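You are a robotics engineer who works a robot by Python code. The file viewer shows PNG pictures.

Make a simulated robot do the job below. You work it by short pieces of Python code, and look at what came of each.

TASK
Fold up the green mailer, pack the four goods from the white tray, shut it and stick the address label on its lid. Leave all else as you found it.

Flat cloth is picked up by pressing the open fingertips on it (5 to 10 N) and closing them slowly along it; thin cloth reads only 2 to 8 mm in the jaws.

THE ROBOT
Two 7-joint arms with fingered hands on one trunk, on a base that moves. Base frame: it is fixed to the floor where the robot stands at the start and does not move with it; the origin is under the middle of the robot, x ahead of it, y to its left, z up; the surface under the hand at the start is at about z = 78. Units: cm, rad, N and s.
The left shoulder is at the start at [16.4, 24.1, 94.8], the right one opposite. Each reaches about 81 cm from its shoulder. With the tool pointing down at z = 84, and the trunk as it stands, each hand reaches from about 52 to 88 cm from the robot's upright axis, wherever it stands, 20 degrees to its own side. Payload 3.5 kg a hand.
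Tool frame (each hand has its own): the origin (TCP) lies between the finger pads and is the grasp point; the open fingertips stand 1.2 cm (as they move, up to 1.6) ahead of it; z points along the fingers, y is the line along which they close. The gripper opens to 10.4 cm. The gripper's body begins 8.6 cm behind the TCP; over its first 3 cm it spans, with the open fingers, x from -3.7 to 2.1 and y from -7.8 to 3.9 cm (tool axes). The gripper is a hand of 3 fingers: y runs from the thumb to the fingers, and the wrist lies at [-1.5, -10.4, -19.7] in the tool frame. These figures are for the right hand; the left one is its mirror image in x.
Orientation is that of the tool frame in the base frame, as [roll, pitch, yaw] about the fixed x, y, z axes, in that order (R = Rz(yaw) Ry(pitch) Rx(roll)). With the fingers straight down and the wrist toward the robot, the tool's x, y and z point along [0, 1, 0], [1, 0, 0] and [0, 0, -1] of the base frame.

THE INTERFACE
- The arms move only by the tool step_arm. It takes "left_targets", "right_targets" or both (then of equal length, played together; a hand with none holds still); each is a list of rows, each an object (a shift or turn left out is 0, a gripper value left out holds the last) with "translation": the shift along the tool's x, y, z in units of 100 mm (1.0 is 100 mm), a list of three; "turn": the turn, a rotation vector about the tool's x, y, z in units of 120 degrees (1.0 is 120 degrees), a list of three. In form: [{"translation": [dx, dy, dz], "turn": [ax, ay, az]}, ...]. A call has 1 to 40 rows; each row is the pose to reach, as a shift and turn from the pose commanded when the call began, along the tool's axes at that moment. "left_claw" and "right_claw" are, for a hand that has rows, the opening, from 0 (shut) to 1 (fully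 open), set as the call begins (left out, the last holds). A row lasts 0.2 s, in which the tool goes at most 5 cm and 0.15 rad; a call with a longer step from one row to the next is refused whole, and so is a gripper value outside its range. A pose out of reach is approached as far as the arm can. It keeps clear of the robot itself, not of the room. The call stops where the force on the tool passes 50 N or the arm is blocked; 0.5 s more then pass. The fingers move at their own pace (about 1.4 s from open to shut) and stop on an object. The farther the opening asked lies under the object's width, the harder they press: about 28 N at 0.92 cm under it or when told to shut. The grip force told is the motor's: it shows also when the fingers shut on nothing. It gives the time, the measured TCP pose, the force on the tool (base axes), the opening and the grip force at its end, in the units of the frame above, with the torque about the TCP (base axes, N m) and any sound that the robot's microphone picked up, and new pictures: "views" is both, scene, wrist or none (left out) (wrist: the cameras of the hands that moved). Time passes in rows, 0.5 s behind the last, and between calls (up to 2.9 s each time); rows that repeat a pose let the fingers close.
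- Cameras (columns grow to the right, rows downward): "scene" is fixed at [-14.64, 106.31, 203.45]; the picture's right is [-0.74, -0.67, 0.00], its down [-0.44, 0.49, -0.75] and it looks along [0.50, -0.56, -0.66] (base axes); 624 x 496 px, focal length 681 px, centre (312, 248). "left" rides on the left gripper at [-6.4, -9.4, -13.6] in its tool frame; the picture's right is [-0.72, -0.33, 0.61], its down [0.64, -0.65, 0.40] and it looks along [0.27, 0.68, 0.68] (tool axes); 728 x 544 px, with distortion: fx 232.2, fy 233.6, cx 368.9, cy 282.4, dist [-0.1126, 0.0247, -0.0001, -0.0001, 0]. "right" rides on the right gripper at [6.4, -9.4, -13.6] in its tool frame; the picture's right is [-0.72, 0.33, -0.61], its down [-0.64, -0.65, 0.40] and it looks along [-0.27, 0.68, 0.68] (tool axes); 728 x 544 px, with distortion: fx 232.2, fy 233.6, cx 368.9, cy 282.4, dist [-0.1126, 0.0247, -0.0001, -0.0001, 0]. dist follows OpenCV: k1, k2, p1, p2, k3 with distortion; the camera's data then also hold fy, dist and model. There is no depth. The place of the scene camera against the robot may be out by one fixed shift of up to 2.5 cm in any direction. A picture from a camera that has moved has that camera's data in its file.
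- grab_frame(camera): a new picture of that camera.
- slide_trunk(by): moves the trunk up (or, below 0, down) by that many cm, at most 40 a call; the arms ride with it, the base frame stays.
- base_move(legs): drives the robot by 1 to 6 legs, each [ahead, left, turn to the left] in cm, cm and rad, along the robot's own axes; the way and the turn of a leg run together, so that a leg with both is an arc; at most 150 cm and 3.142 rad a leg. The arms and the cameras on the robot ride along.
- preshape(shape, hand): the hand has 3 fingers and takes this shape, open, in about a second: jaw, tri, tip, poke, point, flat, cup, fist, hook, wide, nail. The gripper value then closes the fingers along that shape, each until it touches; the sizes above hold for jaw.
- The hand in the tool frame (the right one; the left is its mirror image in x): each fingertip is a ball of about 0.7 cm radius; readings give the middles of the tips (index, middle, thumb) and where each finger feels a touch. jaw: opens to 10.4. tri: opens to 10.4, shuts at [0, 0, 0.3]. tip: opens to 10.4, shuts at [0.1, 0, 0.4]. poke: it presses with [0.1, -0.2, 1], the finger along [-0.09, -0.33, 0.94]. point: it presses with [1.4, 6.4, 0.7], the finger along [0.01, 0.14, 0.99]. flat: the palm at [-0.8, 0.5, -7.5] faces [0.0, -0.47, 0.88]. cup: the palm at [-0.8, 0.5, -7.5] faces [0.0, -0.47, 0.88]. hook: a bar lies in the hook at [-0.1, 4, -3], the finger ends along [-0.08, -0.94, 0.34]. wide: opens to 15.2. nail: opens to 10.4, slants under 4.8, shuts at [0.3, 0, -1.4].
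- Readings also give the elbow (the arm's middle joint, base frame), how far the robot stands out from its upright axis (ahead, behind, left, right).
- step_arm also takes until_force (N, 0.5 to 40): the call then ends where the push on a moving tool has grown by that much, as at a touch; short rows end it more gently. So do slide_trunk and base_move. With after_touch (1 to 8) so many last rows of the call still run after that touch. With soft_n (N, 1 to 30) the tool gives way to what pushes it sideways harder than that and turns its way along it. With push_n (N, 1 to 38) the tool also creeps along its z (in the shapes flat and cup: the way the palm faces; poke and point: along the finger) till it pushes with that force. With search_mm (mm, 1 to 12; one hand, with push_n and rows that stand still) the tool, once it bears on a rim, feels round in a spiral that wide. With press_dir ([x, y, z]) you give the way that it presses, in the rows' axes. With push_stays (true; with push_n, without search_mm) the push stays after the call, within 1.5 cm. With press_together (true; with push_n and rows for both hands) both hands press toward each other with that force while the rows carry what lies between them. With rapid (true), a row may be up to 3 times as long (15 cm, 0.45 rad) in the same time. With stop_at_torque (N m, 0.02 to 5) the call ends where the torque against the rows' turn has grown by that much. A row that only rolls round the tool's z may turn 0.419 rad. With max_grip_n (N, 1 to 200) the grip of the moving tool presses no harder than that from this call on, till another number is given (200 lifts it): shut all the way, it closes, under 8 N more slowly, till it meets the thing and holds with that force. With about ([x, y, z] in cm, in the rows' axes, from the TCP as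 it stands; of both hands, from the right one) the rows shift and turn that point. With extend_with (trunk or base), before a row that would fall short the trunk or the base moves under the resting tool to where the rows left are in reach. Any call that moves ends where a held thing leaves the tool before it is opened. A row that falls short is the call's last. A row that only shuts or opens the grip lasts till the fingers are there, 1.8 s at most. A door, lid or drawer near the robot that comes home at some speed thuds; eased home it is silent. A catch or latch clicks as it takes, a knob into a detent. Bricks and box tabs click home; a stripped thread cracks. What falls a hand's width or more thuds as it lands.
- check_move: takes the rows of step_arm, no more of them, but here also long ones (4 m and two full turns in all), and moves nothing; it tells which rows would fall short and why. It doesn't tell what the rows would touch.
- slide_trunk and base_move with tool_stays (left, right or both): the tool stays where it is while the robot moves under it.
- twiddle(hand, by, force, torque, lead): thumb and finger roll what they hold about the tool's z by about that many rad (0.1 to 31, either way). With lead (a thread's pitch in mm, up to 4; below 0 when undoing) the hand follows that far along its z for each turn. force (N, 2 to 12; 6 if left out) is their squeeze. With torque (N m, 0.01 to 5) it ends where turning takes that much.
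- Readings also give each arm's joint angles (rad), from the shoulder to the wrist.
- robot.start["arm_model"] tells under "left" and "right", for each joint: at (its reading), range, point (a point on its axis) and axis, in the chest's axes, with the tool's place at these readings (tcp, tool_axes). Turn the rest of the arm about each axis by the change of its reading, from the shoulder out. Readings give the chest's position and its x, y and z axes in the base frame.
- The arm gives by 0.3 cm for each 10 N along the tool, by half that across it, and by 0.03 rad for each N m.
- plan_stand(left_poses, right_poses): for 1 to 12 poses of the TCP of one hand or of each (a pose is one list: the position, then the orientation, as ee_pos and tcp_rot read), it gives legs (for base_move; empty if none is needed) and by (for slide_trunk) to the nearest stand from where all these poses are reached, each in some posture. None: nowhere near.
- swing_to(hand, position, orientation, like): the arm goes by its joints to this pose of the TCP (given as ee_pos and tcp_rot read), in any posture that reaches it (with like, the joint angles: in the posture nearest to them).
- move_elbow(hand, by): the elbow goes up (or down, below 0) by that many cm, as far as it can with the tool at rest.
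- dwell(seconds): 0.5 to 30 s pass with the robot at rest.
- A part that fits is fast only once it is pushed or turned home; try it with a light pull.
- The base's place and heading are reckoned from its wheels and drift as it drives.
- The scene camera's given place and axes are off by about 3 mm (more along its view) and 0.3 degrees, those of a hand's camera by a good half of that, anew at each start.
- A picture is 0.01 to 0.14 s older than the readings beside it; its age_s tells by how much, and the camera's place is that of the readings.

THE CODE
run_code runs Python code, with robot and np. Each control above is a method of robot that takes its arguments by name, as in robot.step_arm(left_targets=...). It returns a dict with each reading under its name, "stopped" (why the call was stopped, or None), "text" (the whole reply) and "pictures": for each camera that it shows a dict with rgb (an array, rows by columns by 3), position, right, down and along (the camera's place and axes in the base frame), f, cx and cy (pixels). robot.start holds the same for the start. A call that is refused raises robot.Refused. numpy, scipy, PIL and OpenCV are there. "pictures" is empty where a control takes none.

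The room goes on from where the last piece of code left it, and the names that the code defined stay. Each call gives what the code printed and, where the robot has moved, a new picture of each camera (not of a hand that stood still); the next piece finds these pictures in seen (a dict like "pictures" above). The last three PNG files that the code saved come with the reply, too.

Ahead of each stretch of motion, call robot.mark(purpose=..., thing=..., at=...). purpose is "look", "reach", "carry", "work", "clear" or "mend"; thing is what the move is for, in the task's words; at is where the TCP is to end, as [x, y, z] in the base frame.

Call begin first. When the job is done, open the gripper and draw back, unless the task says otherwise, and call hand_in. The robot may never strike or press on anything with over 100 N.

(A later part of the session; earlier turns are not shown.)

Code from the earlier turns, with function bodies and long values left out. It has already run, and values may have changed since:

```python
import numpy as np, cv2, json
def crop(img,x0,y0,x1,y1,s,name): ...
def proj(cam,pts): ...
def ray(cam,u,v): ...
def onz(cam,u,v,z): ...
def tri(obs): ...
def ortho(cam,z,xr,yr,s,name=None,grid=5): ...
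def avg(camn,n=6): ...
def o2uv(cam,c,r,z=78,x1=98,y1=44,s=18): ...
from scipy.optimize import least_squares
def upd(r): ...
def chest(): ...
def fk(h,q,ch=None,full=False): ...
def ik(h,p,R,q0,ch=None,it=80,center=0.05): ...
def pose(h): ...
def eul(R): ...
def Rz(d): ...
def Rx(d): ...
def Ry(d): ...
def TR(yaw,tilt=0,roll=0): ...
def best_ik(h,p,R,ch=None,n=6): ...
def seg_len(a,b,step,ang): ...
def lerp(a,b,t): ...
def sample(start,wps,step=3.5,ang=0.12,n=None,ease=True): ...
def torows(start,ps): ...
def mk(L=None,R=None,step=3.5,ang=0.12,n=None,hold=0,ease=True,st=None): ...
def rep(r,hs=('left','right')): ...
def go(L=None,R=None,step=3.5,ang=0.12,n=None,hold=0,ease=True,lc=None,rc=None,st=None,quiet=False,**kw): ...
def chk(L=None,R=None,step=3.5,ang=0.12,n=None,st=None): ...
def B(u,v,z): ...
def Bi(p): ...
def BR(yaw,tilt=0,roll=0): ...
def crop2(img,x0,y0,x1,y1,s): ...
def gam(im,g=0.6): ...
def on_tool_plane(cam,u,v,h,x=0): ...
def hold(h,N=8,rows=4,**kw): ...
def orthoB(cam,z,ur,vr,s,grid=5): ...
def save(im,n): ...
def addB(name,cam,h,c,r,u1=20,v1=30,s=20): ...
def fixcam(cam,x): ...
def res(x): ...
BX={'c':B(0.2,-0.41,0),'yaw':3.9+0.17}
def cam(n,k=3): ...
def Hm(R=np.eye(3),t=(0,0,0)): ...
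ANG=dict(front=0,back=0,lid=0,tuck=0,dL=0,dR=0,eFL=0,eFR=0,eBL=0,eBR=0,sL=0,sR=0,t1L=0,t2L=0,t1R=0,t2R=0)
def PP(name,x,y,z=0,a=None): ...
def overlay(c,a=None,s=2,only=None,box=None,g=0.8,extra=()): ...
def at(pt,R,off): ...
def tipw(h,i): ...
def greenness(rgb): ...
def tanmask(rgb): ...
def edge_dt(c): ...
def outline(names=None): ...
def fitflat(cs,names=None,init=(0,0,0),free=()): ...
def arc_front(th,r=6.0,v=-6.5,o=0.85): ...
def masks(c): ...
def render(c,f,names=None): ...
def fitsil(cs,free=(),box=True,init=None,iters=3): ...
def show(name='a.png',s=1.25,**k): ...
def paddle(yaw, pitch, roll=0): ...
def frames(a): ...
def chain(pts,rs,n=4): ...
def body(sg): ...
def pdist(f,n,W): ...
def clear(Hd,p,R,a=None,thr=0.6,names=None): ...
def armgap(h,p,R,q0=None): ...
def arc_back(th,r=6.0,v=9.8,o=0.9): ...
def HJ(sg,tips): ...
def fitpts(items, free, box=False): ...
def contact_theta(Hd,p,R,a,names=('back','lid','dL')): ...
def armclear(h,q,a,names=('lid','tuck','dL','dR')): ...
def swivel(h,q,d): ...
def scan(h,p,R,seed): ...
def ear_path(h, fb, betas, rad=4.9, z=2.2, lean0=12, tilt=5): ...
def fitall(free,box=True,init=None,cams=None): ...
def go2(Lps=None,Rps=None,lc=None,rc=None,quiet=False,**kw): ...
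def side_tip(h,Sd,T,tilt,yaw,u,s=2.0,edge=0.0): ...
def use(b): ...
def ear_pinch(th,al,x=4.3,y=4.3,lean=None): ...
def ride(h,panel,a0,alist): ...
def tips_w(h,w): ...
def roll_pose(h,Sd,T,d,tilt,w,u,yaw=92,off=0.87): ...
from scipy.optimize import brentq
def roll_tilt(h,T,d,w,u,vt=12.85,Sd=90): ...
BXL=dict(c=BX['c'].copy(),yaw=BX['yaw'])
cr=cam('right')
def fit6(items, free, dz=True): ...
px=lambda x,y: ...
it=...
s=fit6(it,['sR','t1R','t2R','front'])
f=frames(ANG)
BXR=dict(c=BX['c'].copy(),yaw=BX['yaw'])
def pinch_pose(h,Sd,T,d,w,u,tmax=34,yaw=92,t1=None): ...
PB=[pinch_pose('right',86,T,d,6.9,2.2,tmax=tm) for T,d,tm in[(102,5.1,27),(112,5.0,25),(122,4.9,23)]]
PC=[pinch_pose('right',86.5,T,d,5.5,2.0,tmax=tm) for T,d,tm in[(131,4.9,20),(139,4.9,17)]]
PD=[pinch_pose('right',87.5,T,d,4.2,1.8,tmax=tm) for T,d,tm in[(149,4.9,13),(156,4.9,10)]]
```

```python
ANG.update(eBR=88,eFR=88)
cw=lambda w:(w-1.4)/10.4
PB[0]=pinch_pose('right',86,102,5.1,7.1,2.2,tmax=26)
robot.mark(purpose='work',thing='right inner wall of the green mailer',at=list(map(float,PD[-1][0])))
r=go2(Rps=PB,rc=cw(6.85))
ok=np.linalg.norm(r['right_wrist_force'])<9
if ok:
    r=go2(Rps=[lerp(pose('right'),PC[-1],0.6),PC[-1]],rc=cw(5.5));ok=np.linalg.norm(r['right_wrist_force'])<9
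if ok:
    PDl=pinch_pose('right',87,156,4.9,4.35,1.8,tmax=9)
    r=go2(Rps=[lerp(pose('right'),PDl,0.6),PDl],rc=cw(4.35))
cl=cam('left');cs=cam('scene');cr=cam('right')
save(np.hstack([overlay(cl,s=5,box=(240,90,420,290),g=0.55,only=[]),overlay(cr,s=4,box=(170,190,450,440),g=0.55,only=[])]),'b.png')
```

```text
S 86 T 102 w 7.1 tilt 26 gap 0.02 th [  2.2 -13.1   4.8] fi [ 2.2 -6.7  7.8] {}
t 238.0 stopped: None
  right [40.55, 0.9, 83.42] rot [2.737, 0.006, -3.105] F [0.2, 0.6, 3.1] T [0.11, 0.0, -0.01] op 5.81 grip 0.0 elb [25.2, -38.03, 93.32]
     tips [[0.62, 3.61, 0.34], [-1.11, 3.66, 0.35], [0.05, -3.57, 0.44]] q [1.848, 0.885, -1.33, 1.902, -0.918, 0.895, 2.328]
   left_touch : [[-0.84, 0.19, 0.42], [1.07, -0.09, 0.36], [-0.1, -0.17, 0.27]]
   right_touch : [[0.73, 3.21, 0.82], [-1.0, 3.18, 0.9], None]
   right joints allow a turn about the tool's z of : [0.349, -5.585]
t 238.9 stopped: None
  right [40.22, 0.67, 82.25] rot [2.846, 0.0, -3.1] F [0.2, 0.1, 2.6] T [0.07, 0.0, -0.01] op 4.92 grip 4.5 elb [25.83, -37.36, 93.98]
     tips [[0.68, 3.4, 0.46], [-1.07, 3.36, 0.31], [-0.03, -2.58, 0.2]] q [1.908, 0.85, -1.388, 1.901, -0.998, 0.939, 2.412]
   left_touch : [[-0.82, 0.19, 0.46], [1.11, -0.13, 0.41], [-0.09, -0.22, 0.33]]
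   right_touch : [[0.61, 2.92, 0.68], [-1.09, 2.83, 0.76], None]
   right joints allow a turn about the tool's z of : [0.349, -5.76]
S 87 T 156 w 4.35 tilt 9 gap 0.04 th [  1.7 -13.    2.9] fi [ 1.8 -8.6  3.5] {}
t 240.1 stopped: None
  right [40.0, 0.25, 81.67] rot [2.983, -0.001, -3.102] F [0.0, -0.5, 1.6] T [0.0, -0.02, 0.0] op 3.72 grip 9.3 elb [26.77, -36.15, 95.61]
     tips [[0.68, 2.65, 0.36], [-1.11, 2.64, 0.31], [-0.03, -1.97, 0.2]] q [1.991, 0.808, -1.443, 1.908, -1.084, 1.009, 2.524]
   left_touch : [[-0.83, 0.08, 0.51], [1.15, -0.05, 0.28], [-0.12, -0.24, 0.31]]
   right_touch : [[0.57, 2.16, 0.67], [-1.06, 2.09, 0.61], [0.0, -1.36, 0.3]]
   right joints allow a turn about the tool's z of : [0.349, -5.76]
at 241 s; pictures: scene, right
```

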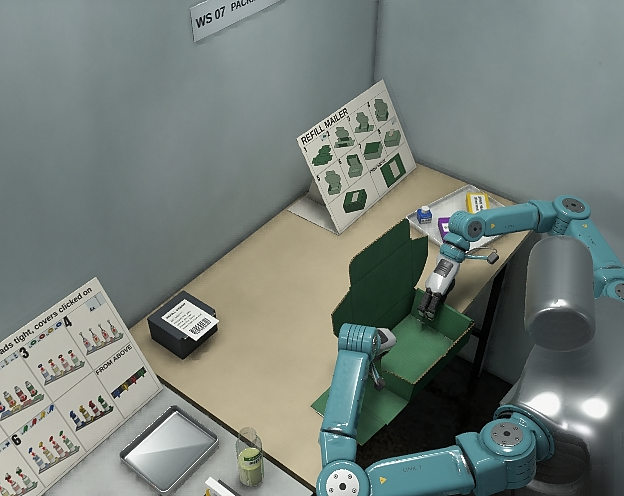

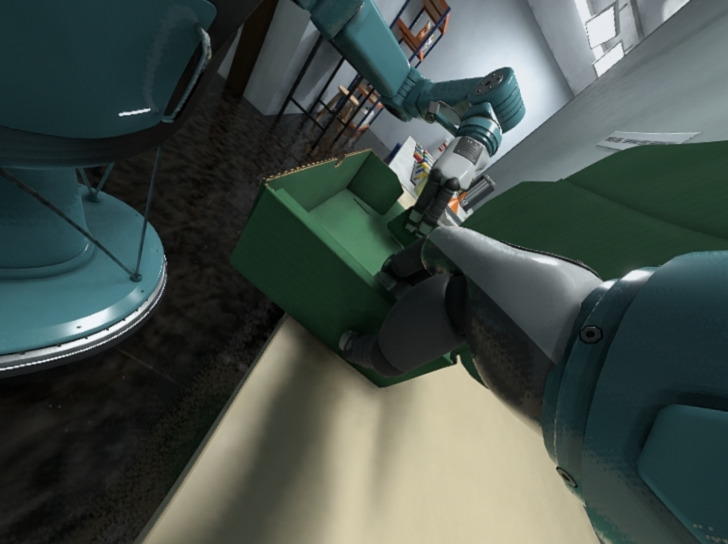

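```python
use(BXL);ANG.update(t1R=80,t2R=68,sR=88,front=86)
save(np.hstack([overlay(cl,s=6,box=(270,100,420,290),g=0.6,only=[]),overlay(cs,s=11,box=(390,280,490,384),g=0.6,only=[])[:1140]]),'c.png');use(BXR)
print(Bi(pose('right')[0]),[Bi(tipw('right',i)).round(2) for i in range(3)])
```

```text
[  1.63 -10.82   3.44] [array([ 0.86, -8.17,  3.5 ]), array([ 2.65, -8.13,  3.55]), array([  1.72, -12.73,   2.93])]
at 241 s; pictures: c.png
```

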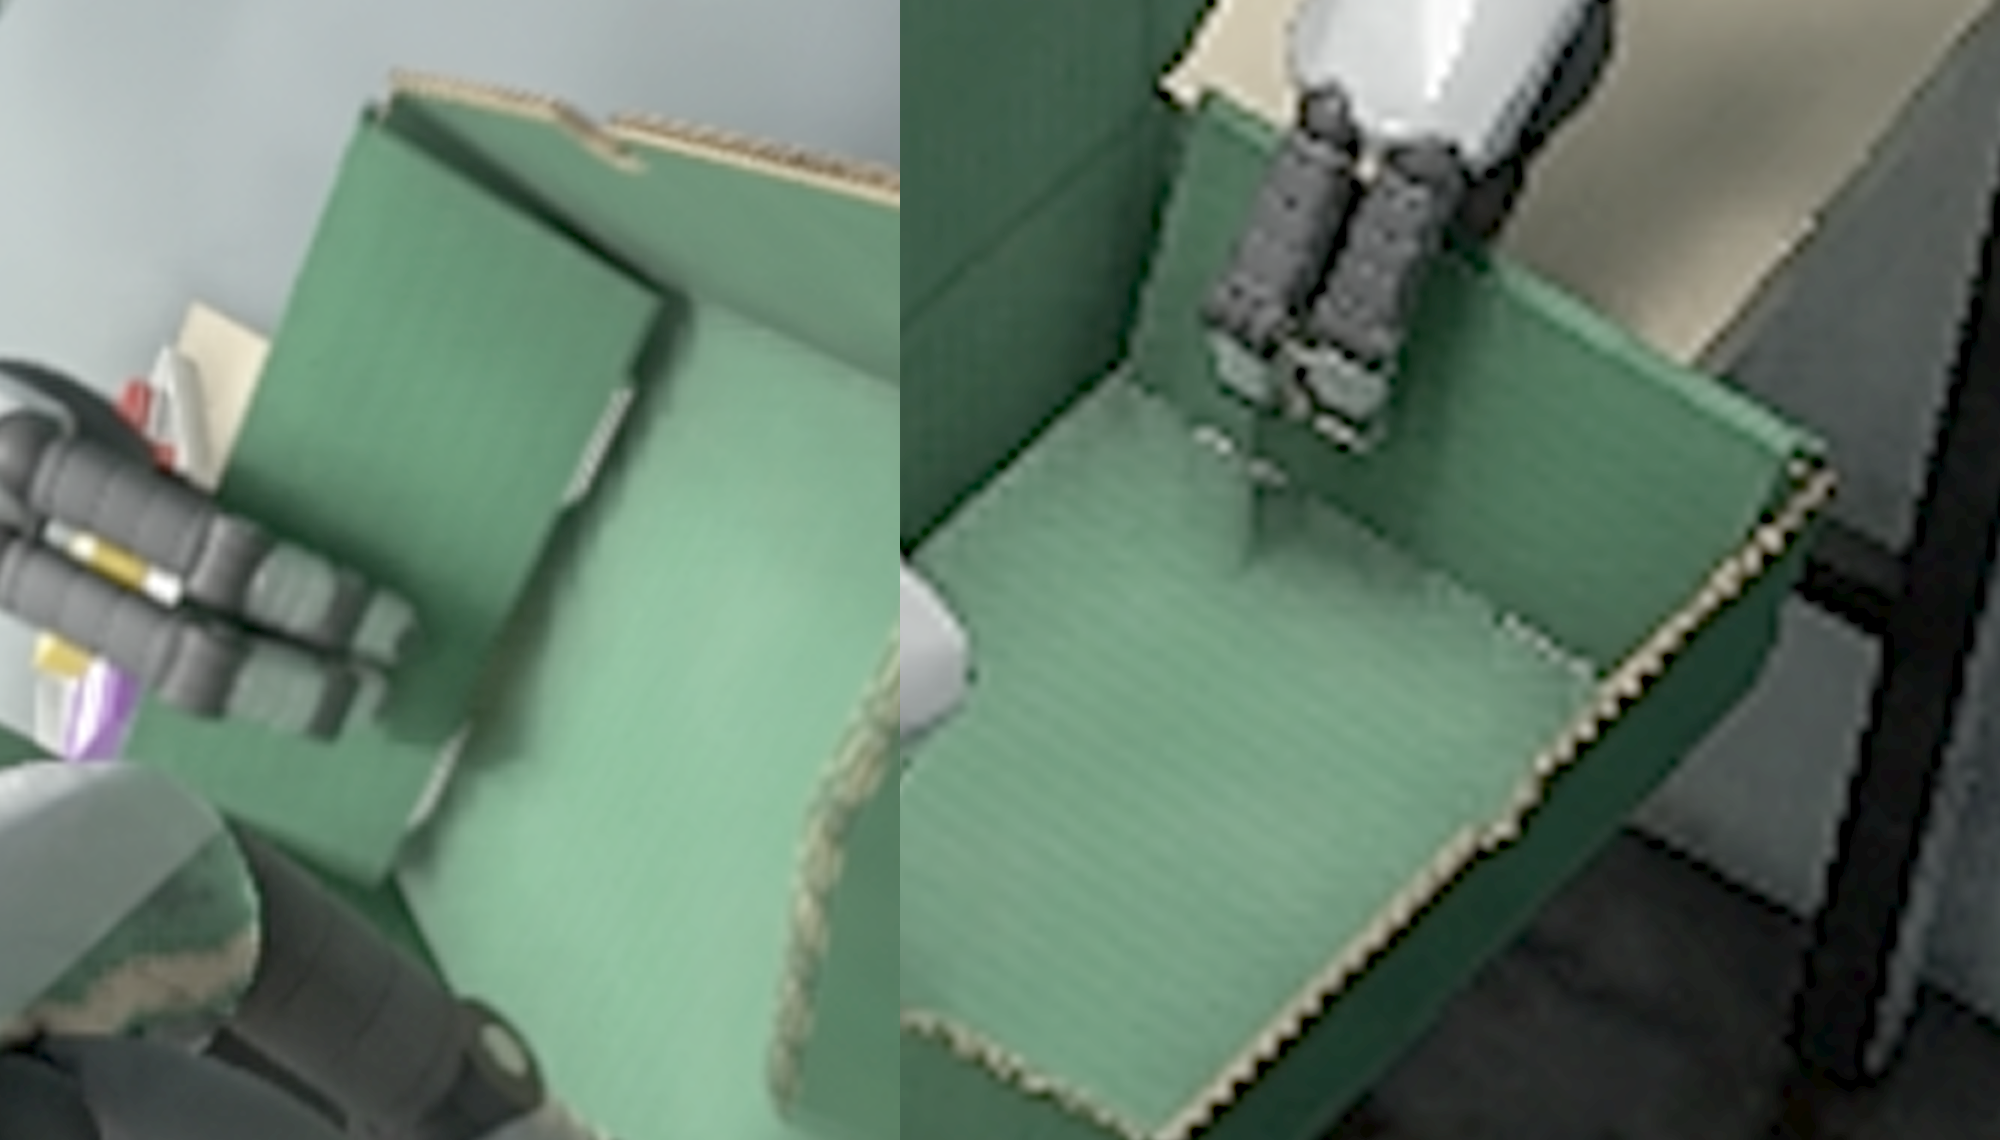

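```python
tg=(B(1.5,-11.6,2.9),BR(91,2))
robot.mark(purpose='work',thing='tabs of the right inner wall',at=list(map(float,tg[0])))
r=go2(Rps=[lerp(pose('right'),tg,0.6),tg,tg,tg],rc=0.0)
print(r['text'])
cl=cam('left');cs=cam('scene');cr=cam('right')
save(np.hstack([overlay(cl,s=6,box=(270,100,420,290),g=0.6,only=[]),overlay(cs,s=11,box=(390,280,490,384),g=0.6,only=[])[:1140]]),'c.png')
```

```text
t 242.3 stopped: None
  right [39.9, -0.64, 81.32] rot [3.112, 0.0, -3.12] F [-0.5, -2.9, 2.8] T [0.08, -0.02, 0.0] op 1.72 grip 27.1 elb [27.57, -35.49, 97.28]
     tips [[0.63, 1.22, 0.27], [-1.1, 1.31, 0.1], [0.03, -0.6, 0.03]] q [2.059, 0.771, -1.491, 1.911, -1.155, 1.077, 2.621]
   left_mean force : [0.33, 0.78, 0.25]
   left_touch : [[-0.73, 0.13, 0.37], [0.95, 0.0, 0.44], [-0.08, -0.3, 0.26]]
   right_mean force : [-0.17, -0.38, 4.34]
   right_touch : [[0.61, 0.77, 0.22], [-1.1, 0.77, 0.13], [0.0, -0.11, -0.02]]
   right joints allow a turn about the tool's z of : [0.175, -5.76]
t: 242.3
left_ee_pos: [41.83, 22.91, 82.61]
left_tcp_rot: [3.131, -0.334, -0.07]
left_wrist_force: [-0.1, 1.7, 0.0]
left_mean force: [0.33, 0.78, 0.25]
left_ft_torque: [-0.03, 0.01, 0.06]
left_opening: 0.04
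left_grasp_force: 28.9
left_shape: jaw
left_fingertips: [[-0.58, 0.51, 0.44], [1.12, 0.39, 0.42], [-0.11, -0.73, 0.33]]
left_touch: [[-0.73, 0.13, 0.37], [0.95, 0.0, 0.44], [-0.08, -0.3, 0.26]]
left_joint angles: [1.737, 1.004, -1.049, 2.107, 1.728, -1.19, -0.672]
left_elbow: [23.08, 55.52, 92.52]
right_ee_pos: [39.9, -0.64, 81.32]
right_tcp_rot: [3.112, 0.0, -3.12]
right_wrist_force: [-0.5, -2.9, 2.8]
right_mean force: [-0.17, -0.38, 4.34]
right_ft_torque: [0.08, -0.02, 0.0]
right_opening: 1.72
right_grasp_force: 27.1
right_shape: jaw
right_fingertips: [[0.63, 1.22, 0.27], [-1.1, 1.31, 0.1], [0.03, -0.6, 0.03]]
right_touch: [[0.61, 0.77, 0.22], [-1.1, 0.77, 0.13], [0.0, -0.11, -0.02]]
right_joint angles: [2.059, 0.771, -1.491, 1.911, -1.155, 1.077, 2.621]
right_elbow: [27.57, -35.49, 97.28]
right joints allow a turn about the tool's z of: [0.175, -5.76]
trunk travel left (down, up): [-5.7, 69.8]
robot x, y, heading: [-11.89, 7.86, -0.01]
stands out: [58.5, 24.0, 55.3, 49.4]
chest position: [2.53, 7.85, 96.14]
chest axes: [[0.9173, -0.0075, -0.3982], [0.0082, 1.0, 0.0001], [0.3981, -0.0033, 0.9173]]
at 242 s; pictures: scene, right, c.png
```

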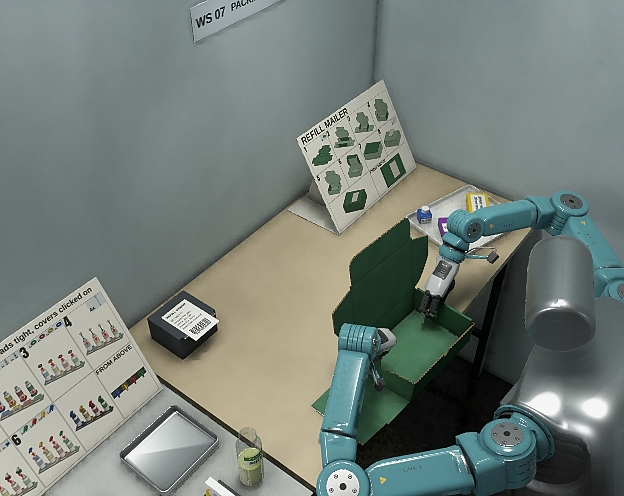

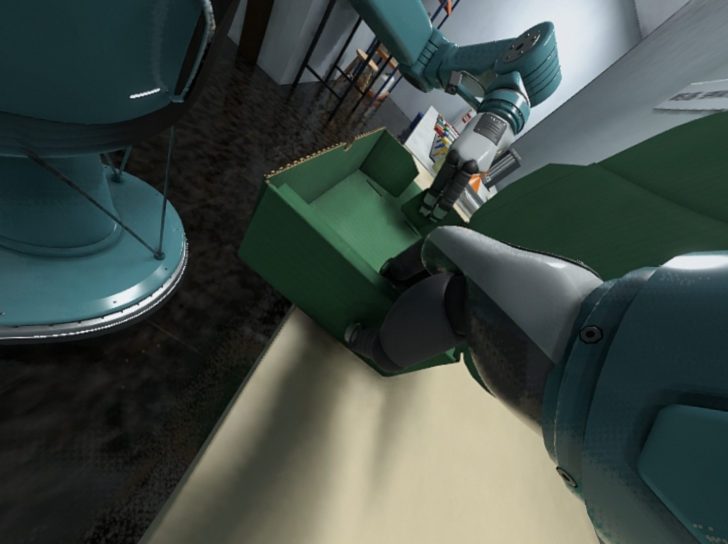

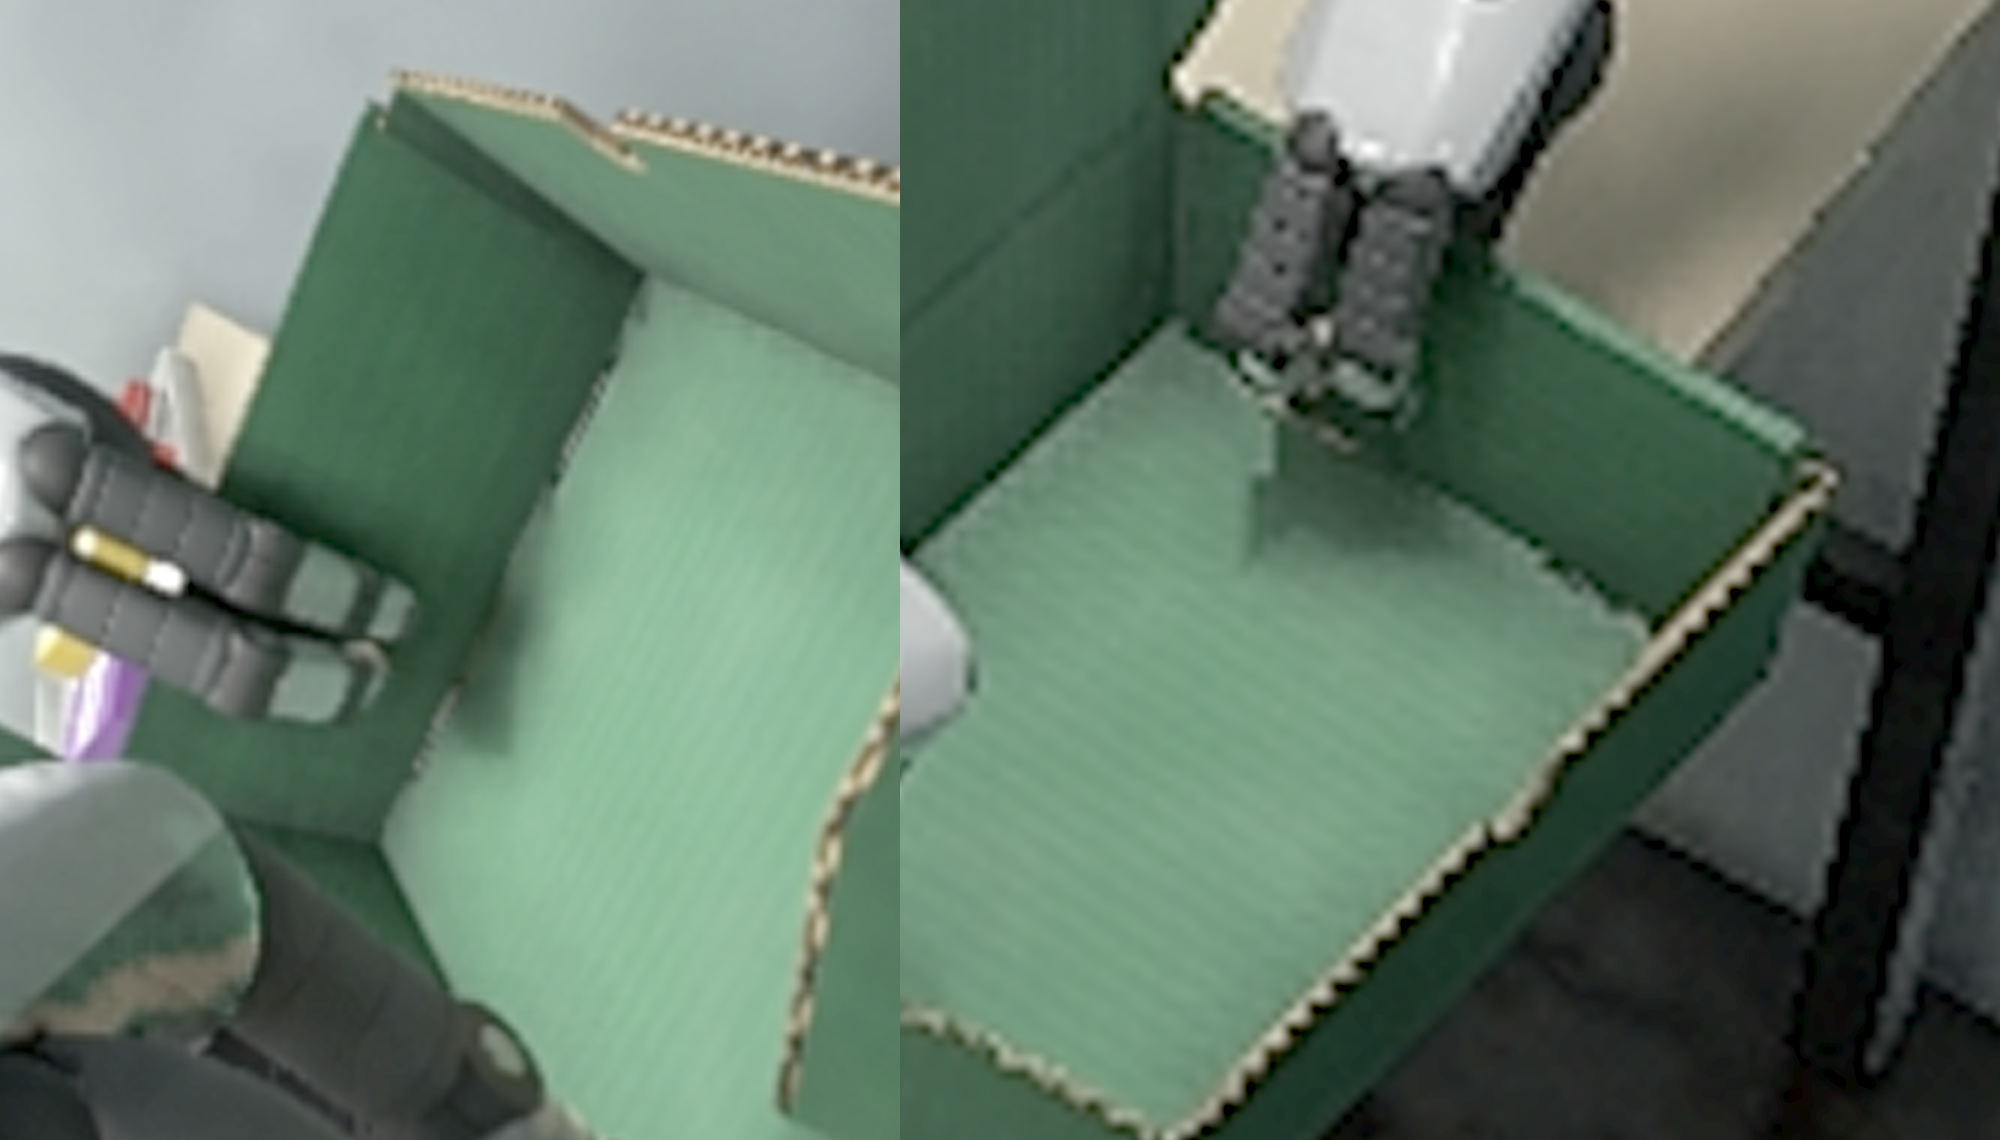

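```python
robot.mark(purpose='work',thing='tabs of the right inner wall',at=list(map(float,pose('right')[0]-[0,0,0.3])))
r=upd(robot.step_arm(right_targets=[{'translation':[0,0,0]}]*6,push_n=16));rep(r,['right'])
print([l for l in r['text'].split('\n') if 'sound' in l or 'click' in l or 'heard' in l])
cl=cam('left');cs=cam('scene');cr=cam('right')
save(np.hstack([overlay(cl,s=6,box=(270,100,420,290),g=0.6,only=[]),overlay(cs,s=11,box=(390,280,490,384),g=0.6,only=[])[:1140]]),'c.png')
```

```text
t 243.9 stopped: None
  right [40.0, -0.43, 81.27] rot [3.106, 0.008, -3.122] F [-0.7, -4.4, 16.3] T [0.07, 0.05, -0.01] op 1.22 grip 27.9 elb [27.55, -35.14, 97.16]
     tips [[0.67, 1.2, 0.31], [-1.11, 1.23, 0.21], [0.08, -0.73, 0.15]] q [2.056, 0.771, -1.491, 1.911, -1.159, 1.07, 2.621]
   left_mean force : [1.14, 2.03, 0.05]
   left_touch : [[-0.69, 0.06, 0.43], [1.1, -0.08, 0.49], [0.02, -0.33, 0.3]]
   right_mean force : [-1.18, -4.06, 14.13]
   right_touch : [[0.72, 0.83, 0.18], [-1.07, 0.73, 0.22], [0.1, -0.24, 0.11]]
   right joints allow a turn about the tool's z of : [0.175, -5.76]
[]
at 244 s; pictures: scene, right, c.png
```

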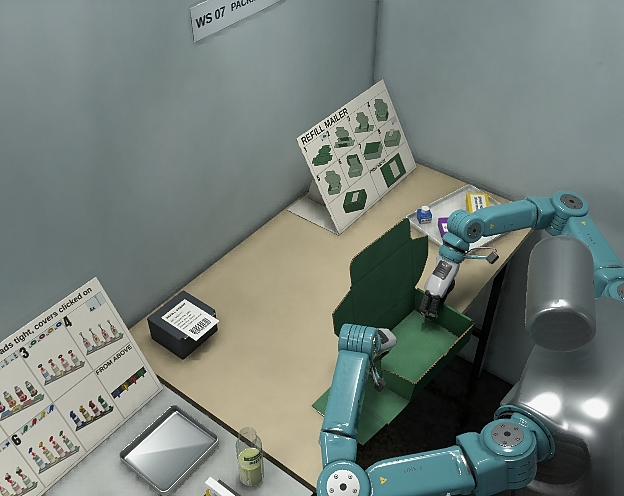

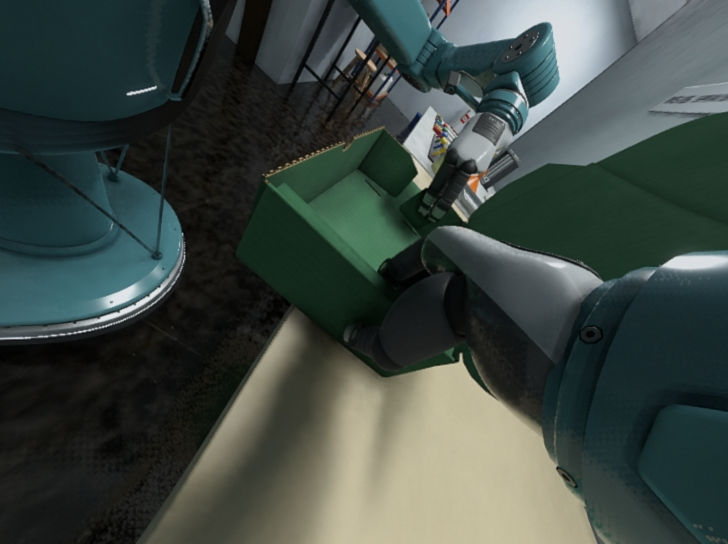

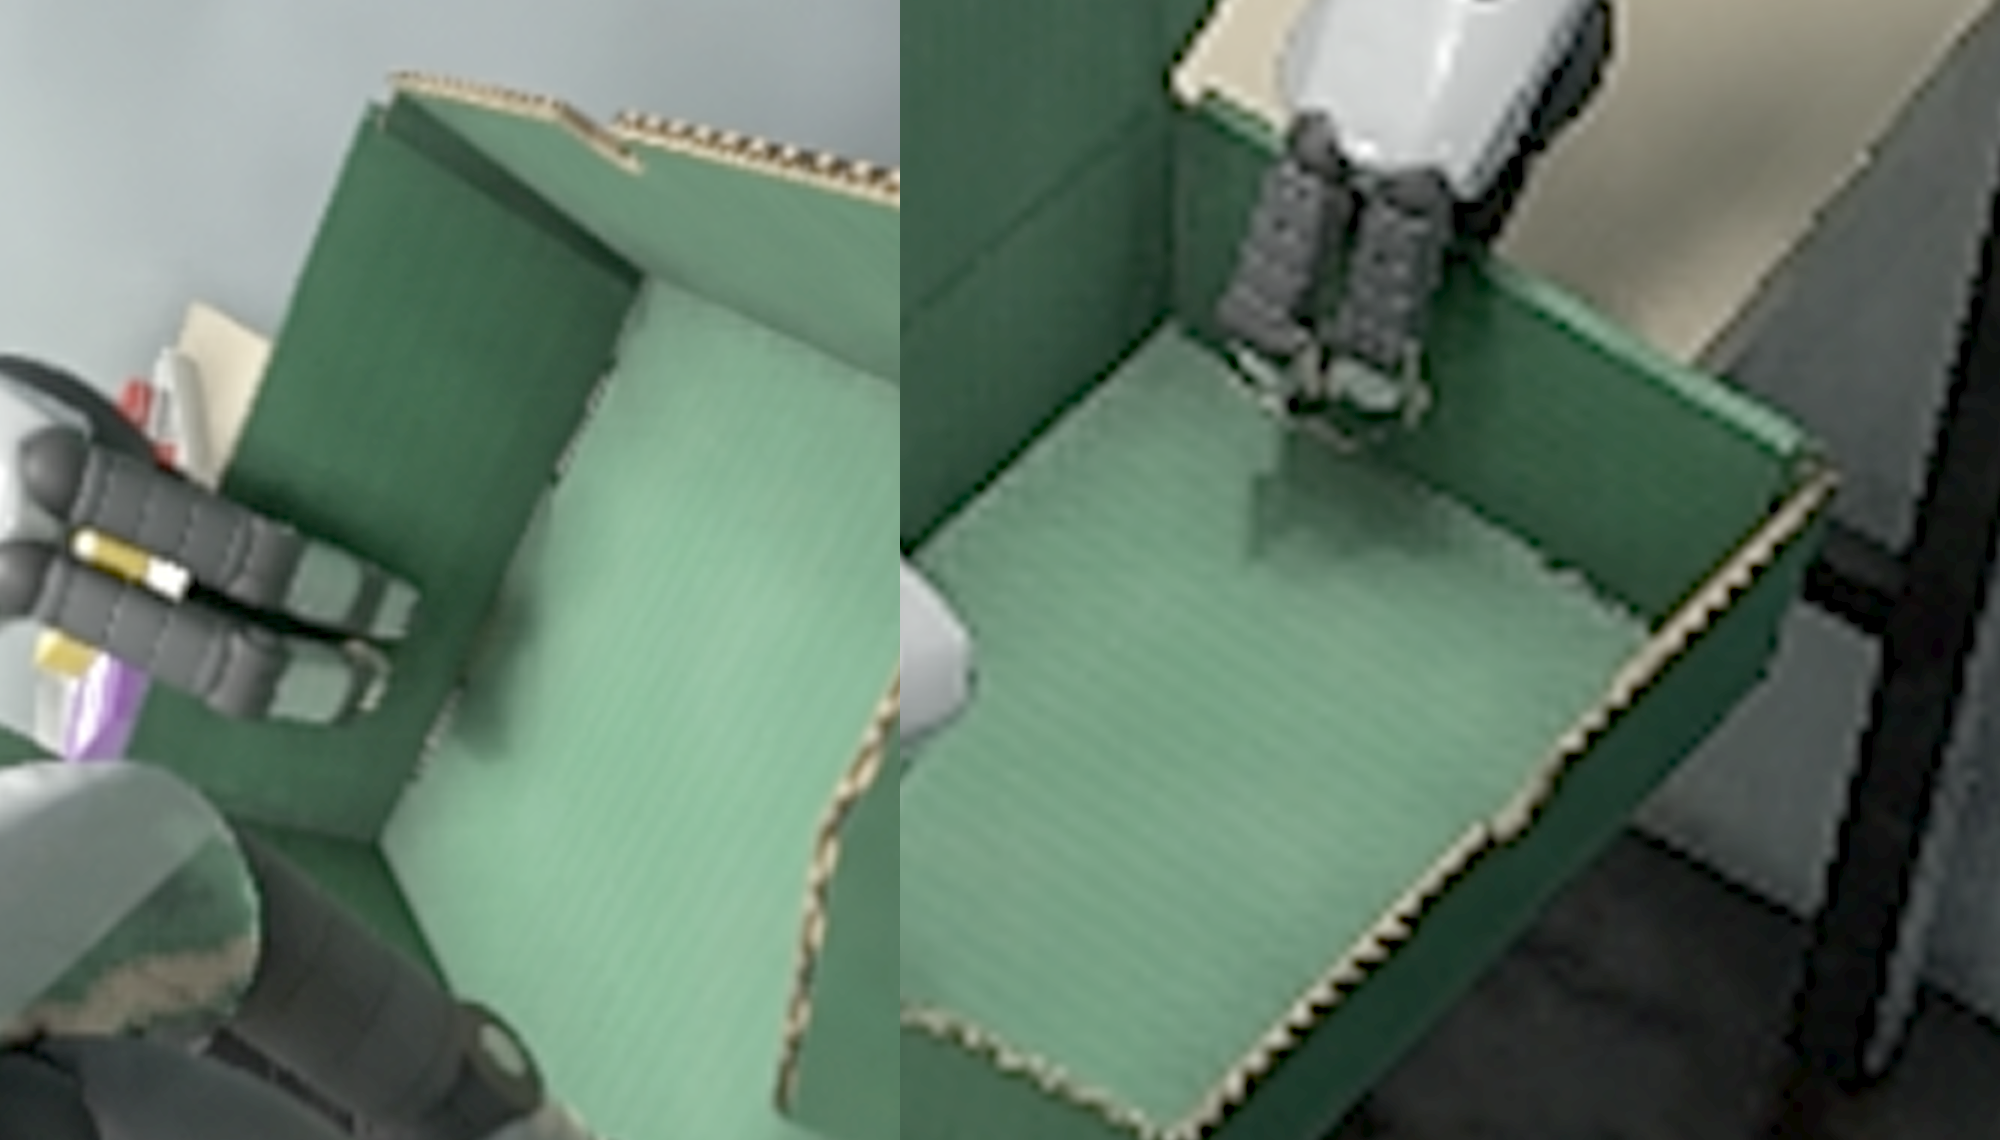

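```python
cl=cam('left',10);cr=cam('right',10)
save(np.hstack([overlay(cl,s=12,box=(340,135,400,200),g=0.6,only=[]),overlay(cl,s=12,box=(320,190,380,255),g=0.6,only=[])]),'a.png')
save(np.hstack([overlay(cr,s=10,box=(230,150,330,270),g=0.5,only=[]),overlay(cr,s=10,box=(380,290,480,410),g=0.5,only=[])]),'b.png')
save(overlay(cl,s=10,box=(370,290,470,380),g=0.6,only=[]),'c.png')
```

```text
at 244 s; pictures: a.png, b.png, c.png
```

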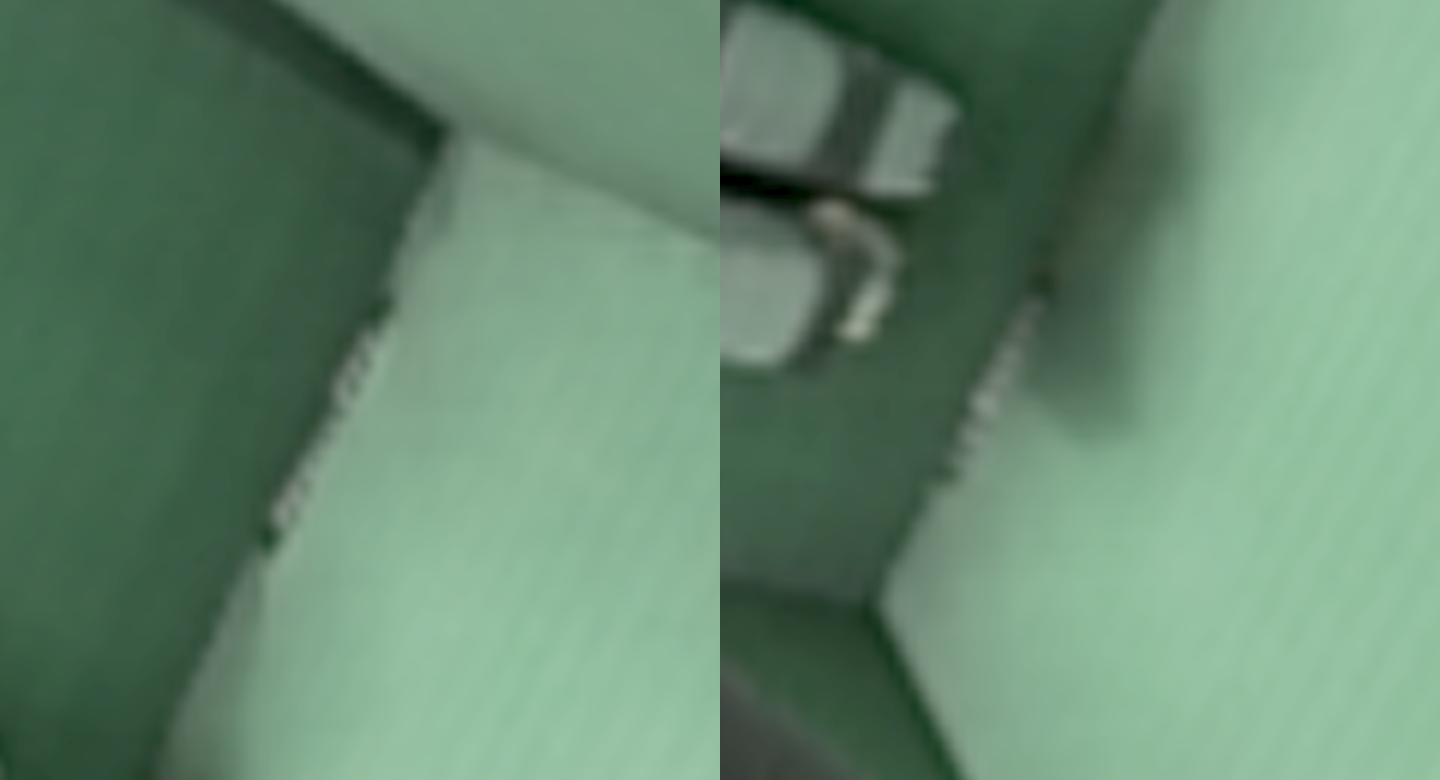

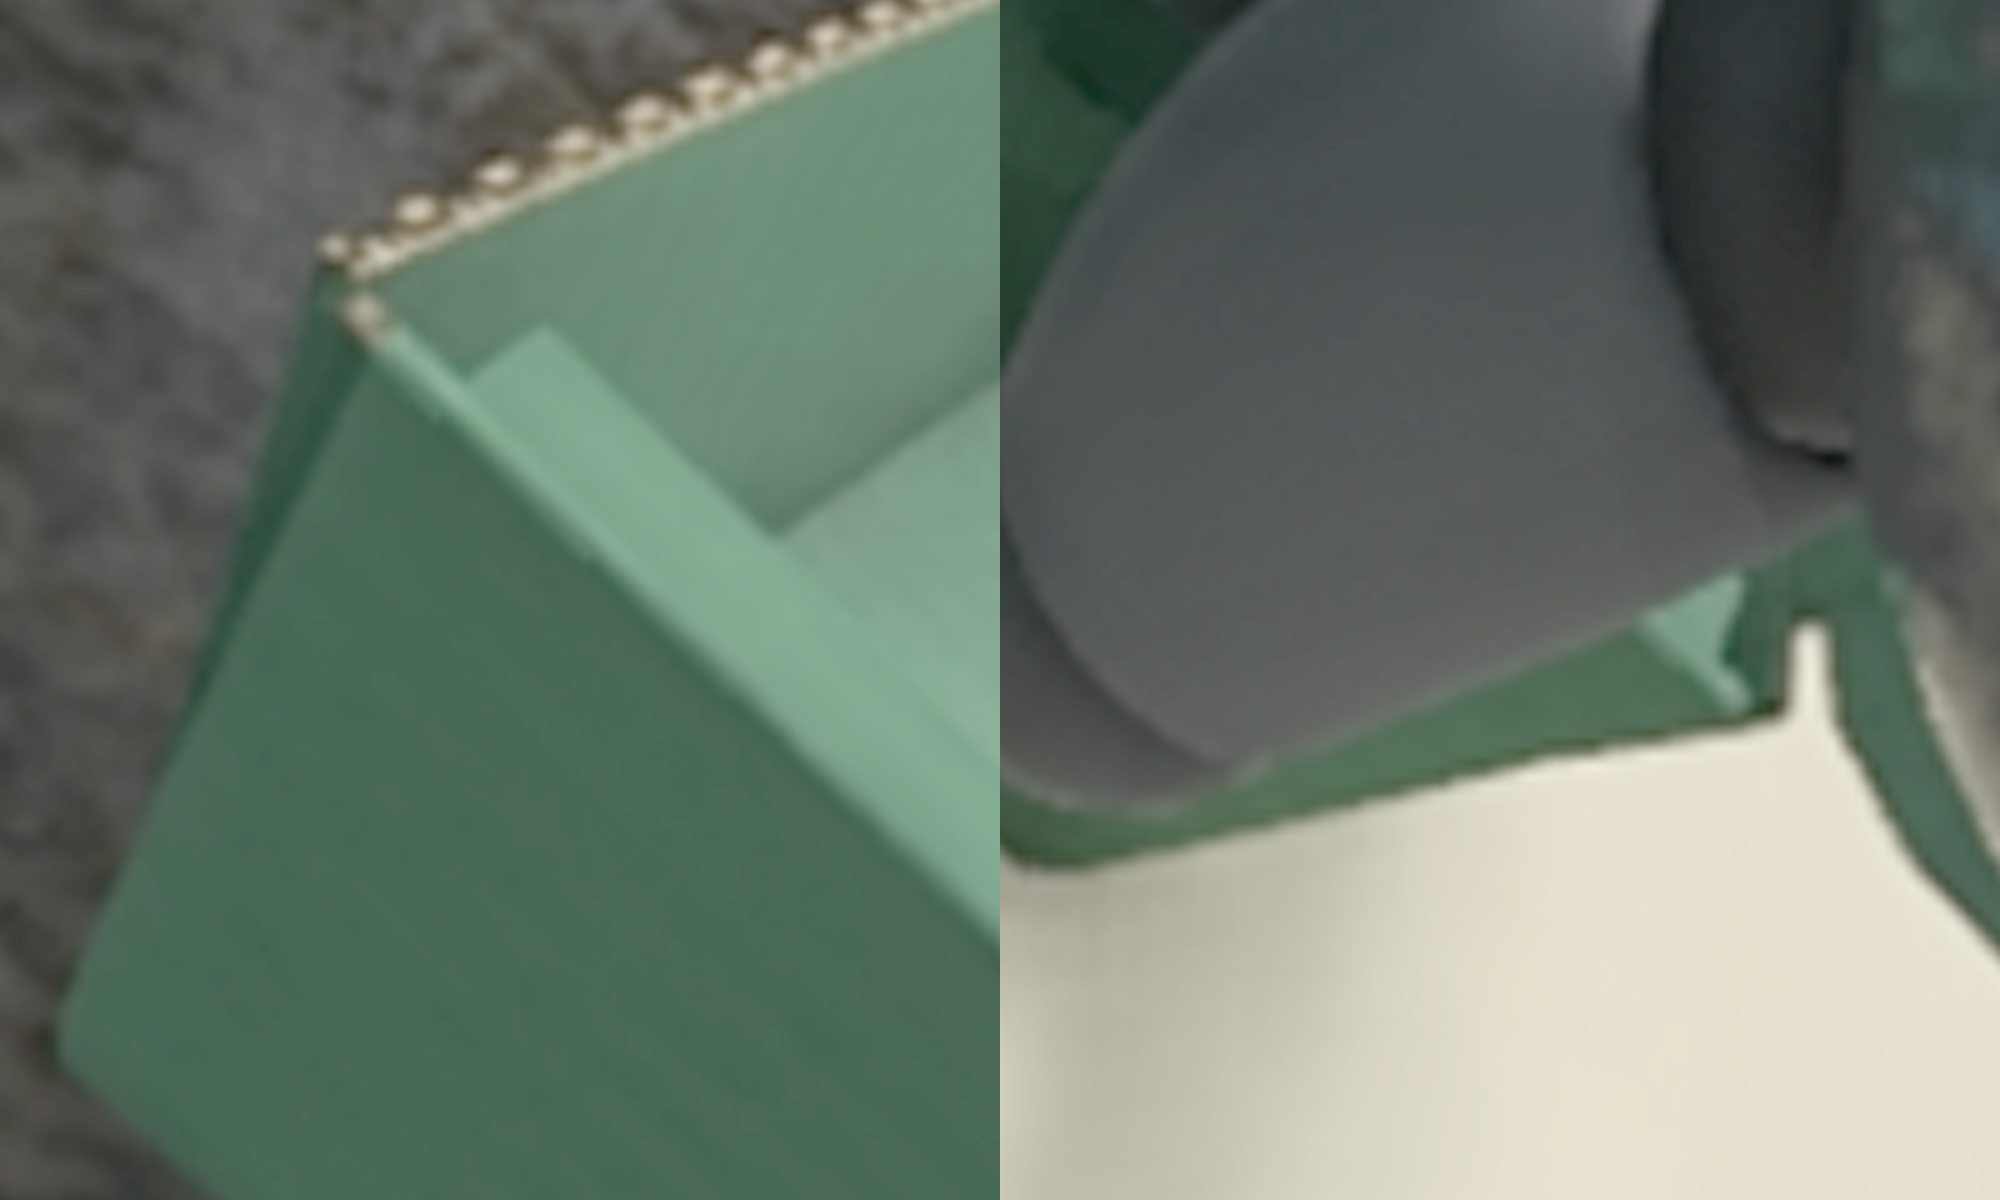

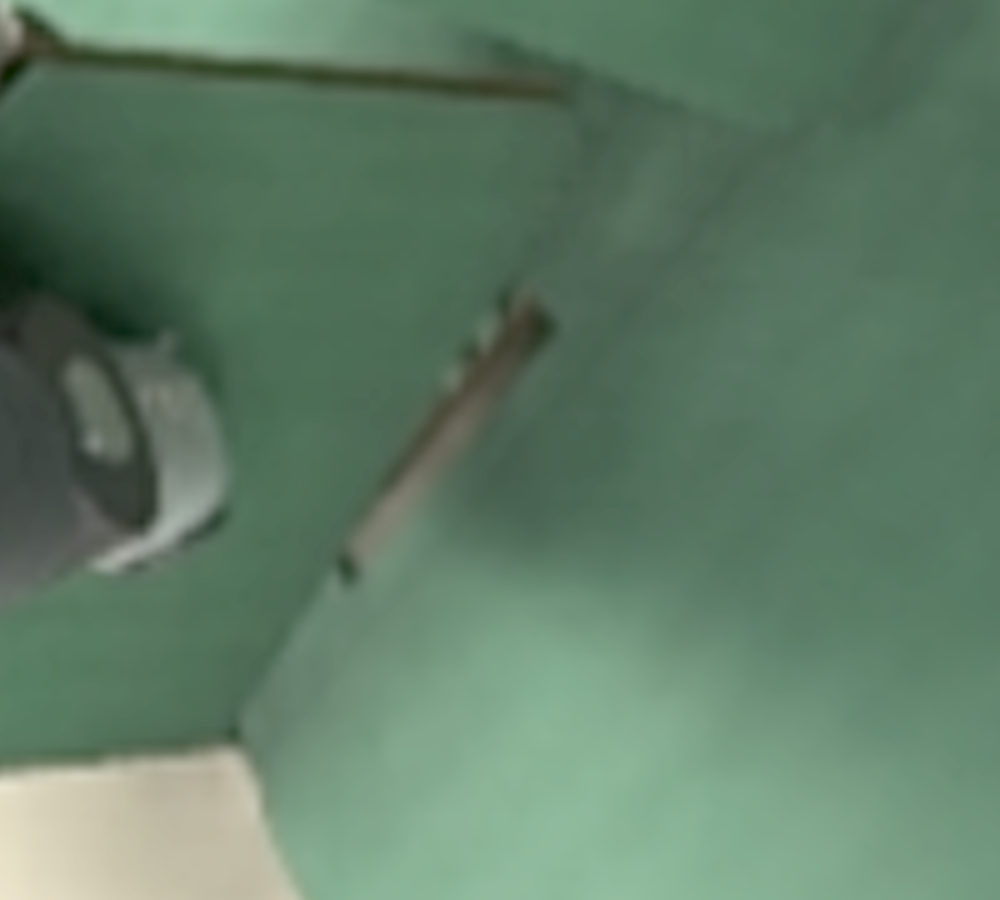

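```python
def snd(r): return {k:v for k,v in r.items() if any(s in k for s in('sound','hear','click','micro'))}
p,R=pose('right');tg=(np.array([p[0]-0.3,p[1]-0.15,79.7]),BR(90.5,2))
robot.mark(purpose='work',thing='tabs of the right inner wall',at=list(map(float,tg[0])))
r=go2(Rps=[(p+[0,-0.1,0.1],R),lerp((p,R),tg,0.5),tg],rc=0.2)
r=go2(Rps=[pose('right')]*3,rc=0.0);print(snd(r))
cl=cam('left',6)
save(np.hstack([overlay(cl,s=12,box=(340,135,400,200),g=0.6,only=[]),overlay(cl,s=12,box=(320,190,380,255),g=0.6,only=[])]),'a.png')
```

```text
t 245.0 stopped: None
  right [39.77, -0.47, 79.31] rot [3.107, -0.008, -3.119] F [0.2, 0.5, 4.1] T [0.09, 0.04, 0.0] op 2.21 grip 0.1 elb [27.29, -35.38, 96.35]
     tips [[0.78, 1.52, 0.28], [-1.07, 1.63, 0.19], [0.01, -1.06, 0.09]] q [2.019, 0.78, -1.51, 1.927, -1.183, 1.04, 2.615]
   left_touch : [[-0.62, 0.06, 0.38], [1.22, -0.1, 0.34], [0.1, -0.31, 0.32]]
   right_touch : [[1.0, 1.42, 1.05], None, None]
   right joints allow a turn about the tool's z of : [0.175, -5.76]
t 246.4 stopped: None
  right [39.71, -0.34, 79.37] rot [3.102, -0.008, -3.122] F [1.1, 2.5, 7.5] T [0.1, 0.0, -0.11] op 0.62 grip 28.1 elb [27.44, -35.52, 96.41]
     tips [[0.61, 0.99, 0.41], [-1.07, 1.0, 0.29], [0.09, -0.77, 0.23]] q [2.019, 0.782, -1.508, 1.925, -1.182, 1.038, 2.615]
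   left_mean force : [0.06, 0.74, 0.09]
   left_touch : [[-0.55, 0.06, 0.34], [0.92, -0.06, 0.43], [0.12, -0.25, 0.38]]
   right_mean force : [-0.24, 0.85, 6.79]
   right_touch : [[0.7, 0.83, 0.67], [-0.98, 0.59, 0.28], [-0.03, -0.28, 0.22]]
   right joints allow a turn about the tool's z of : [0.175, -5.76]
{}
at 246 s; pictures: scene, right, a.png
```

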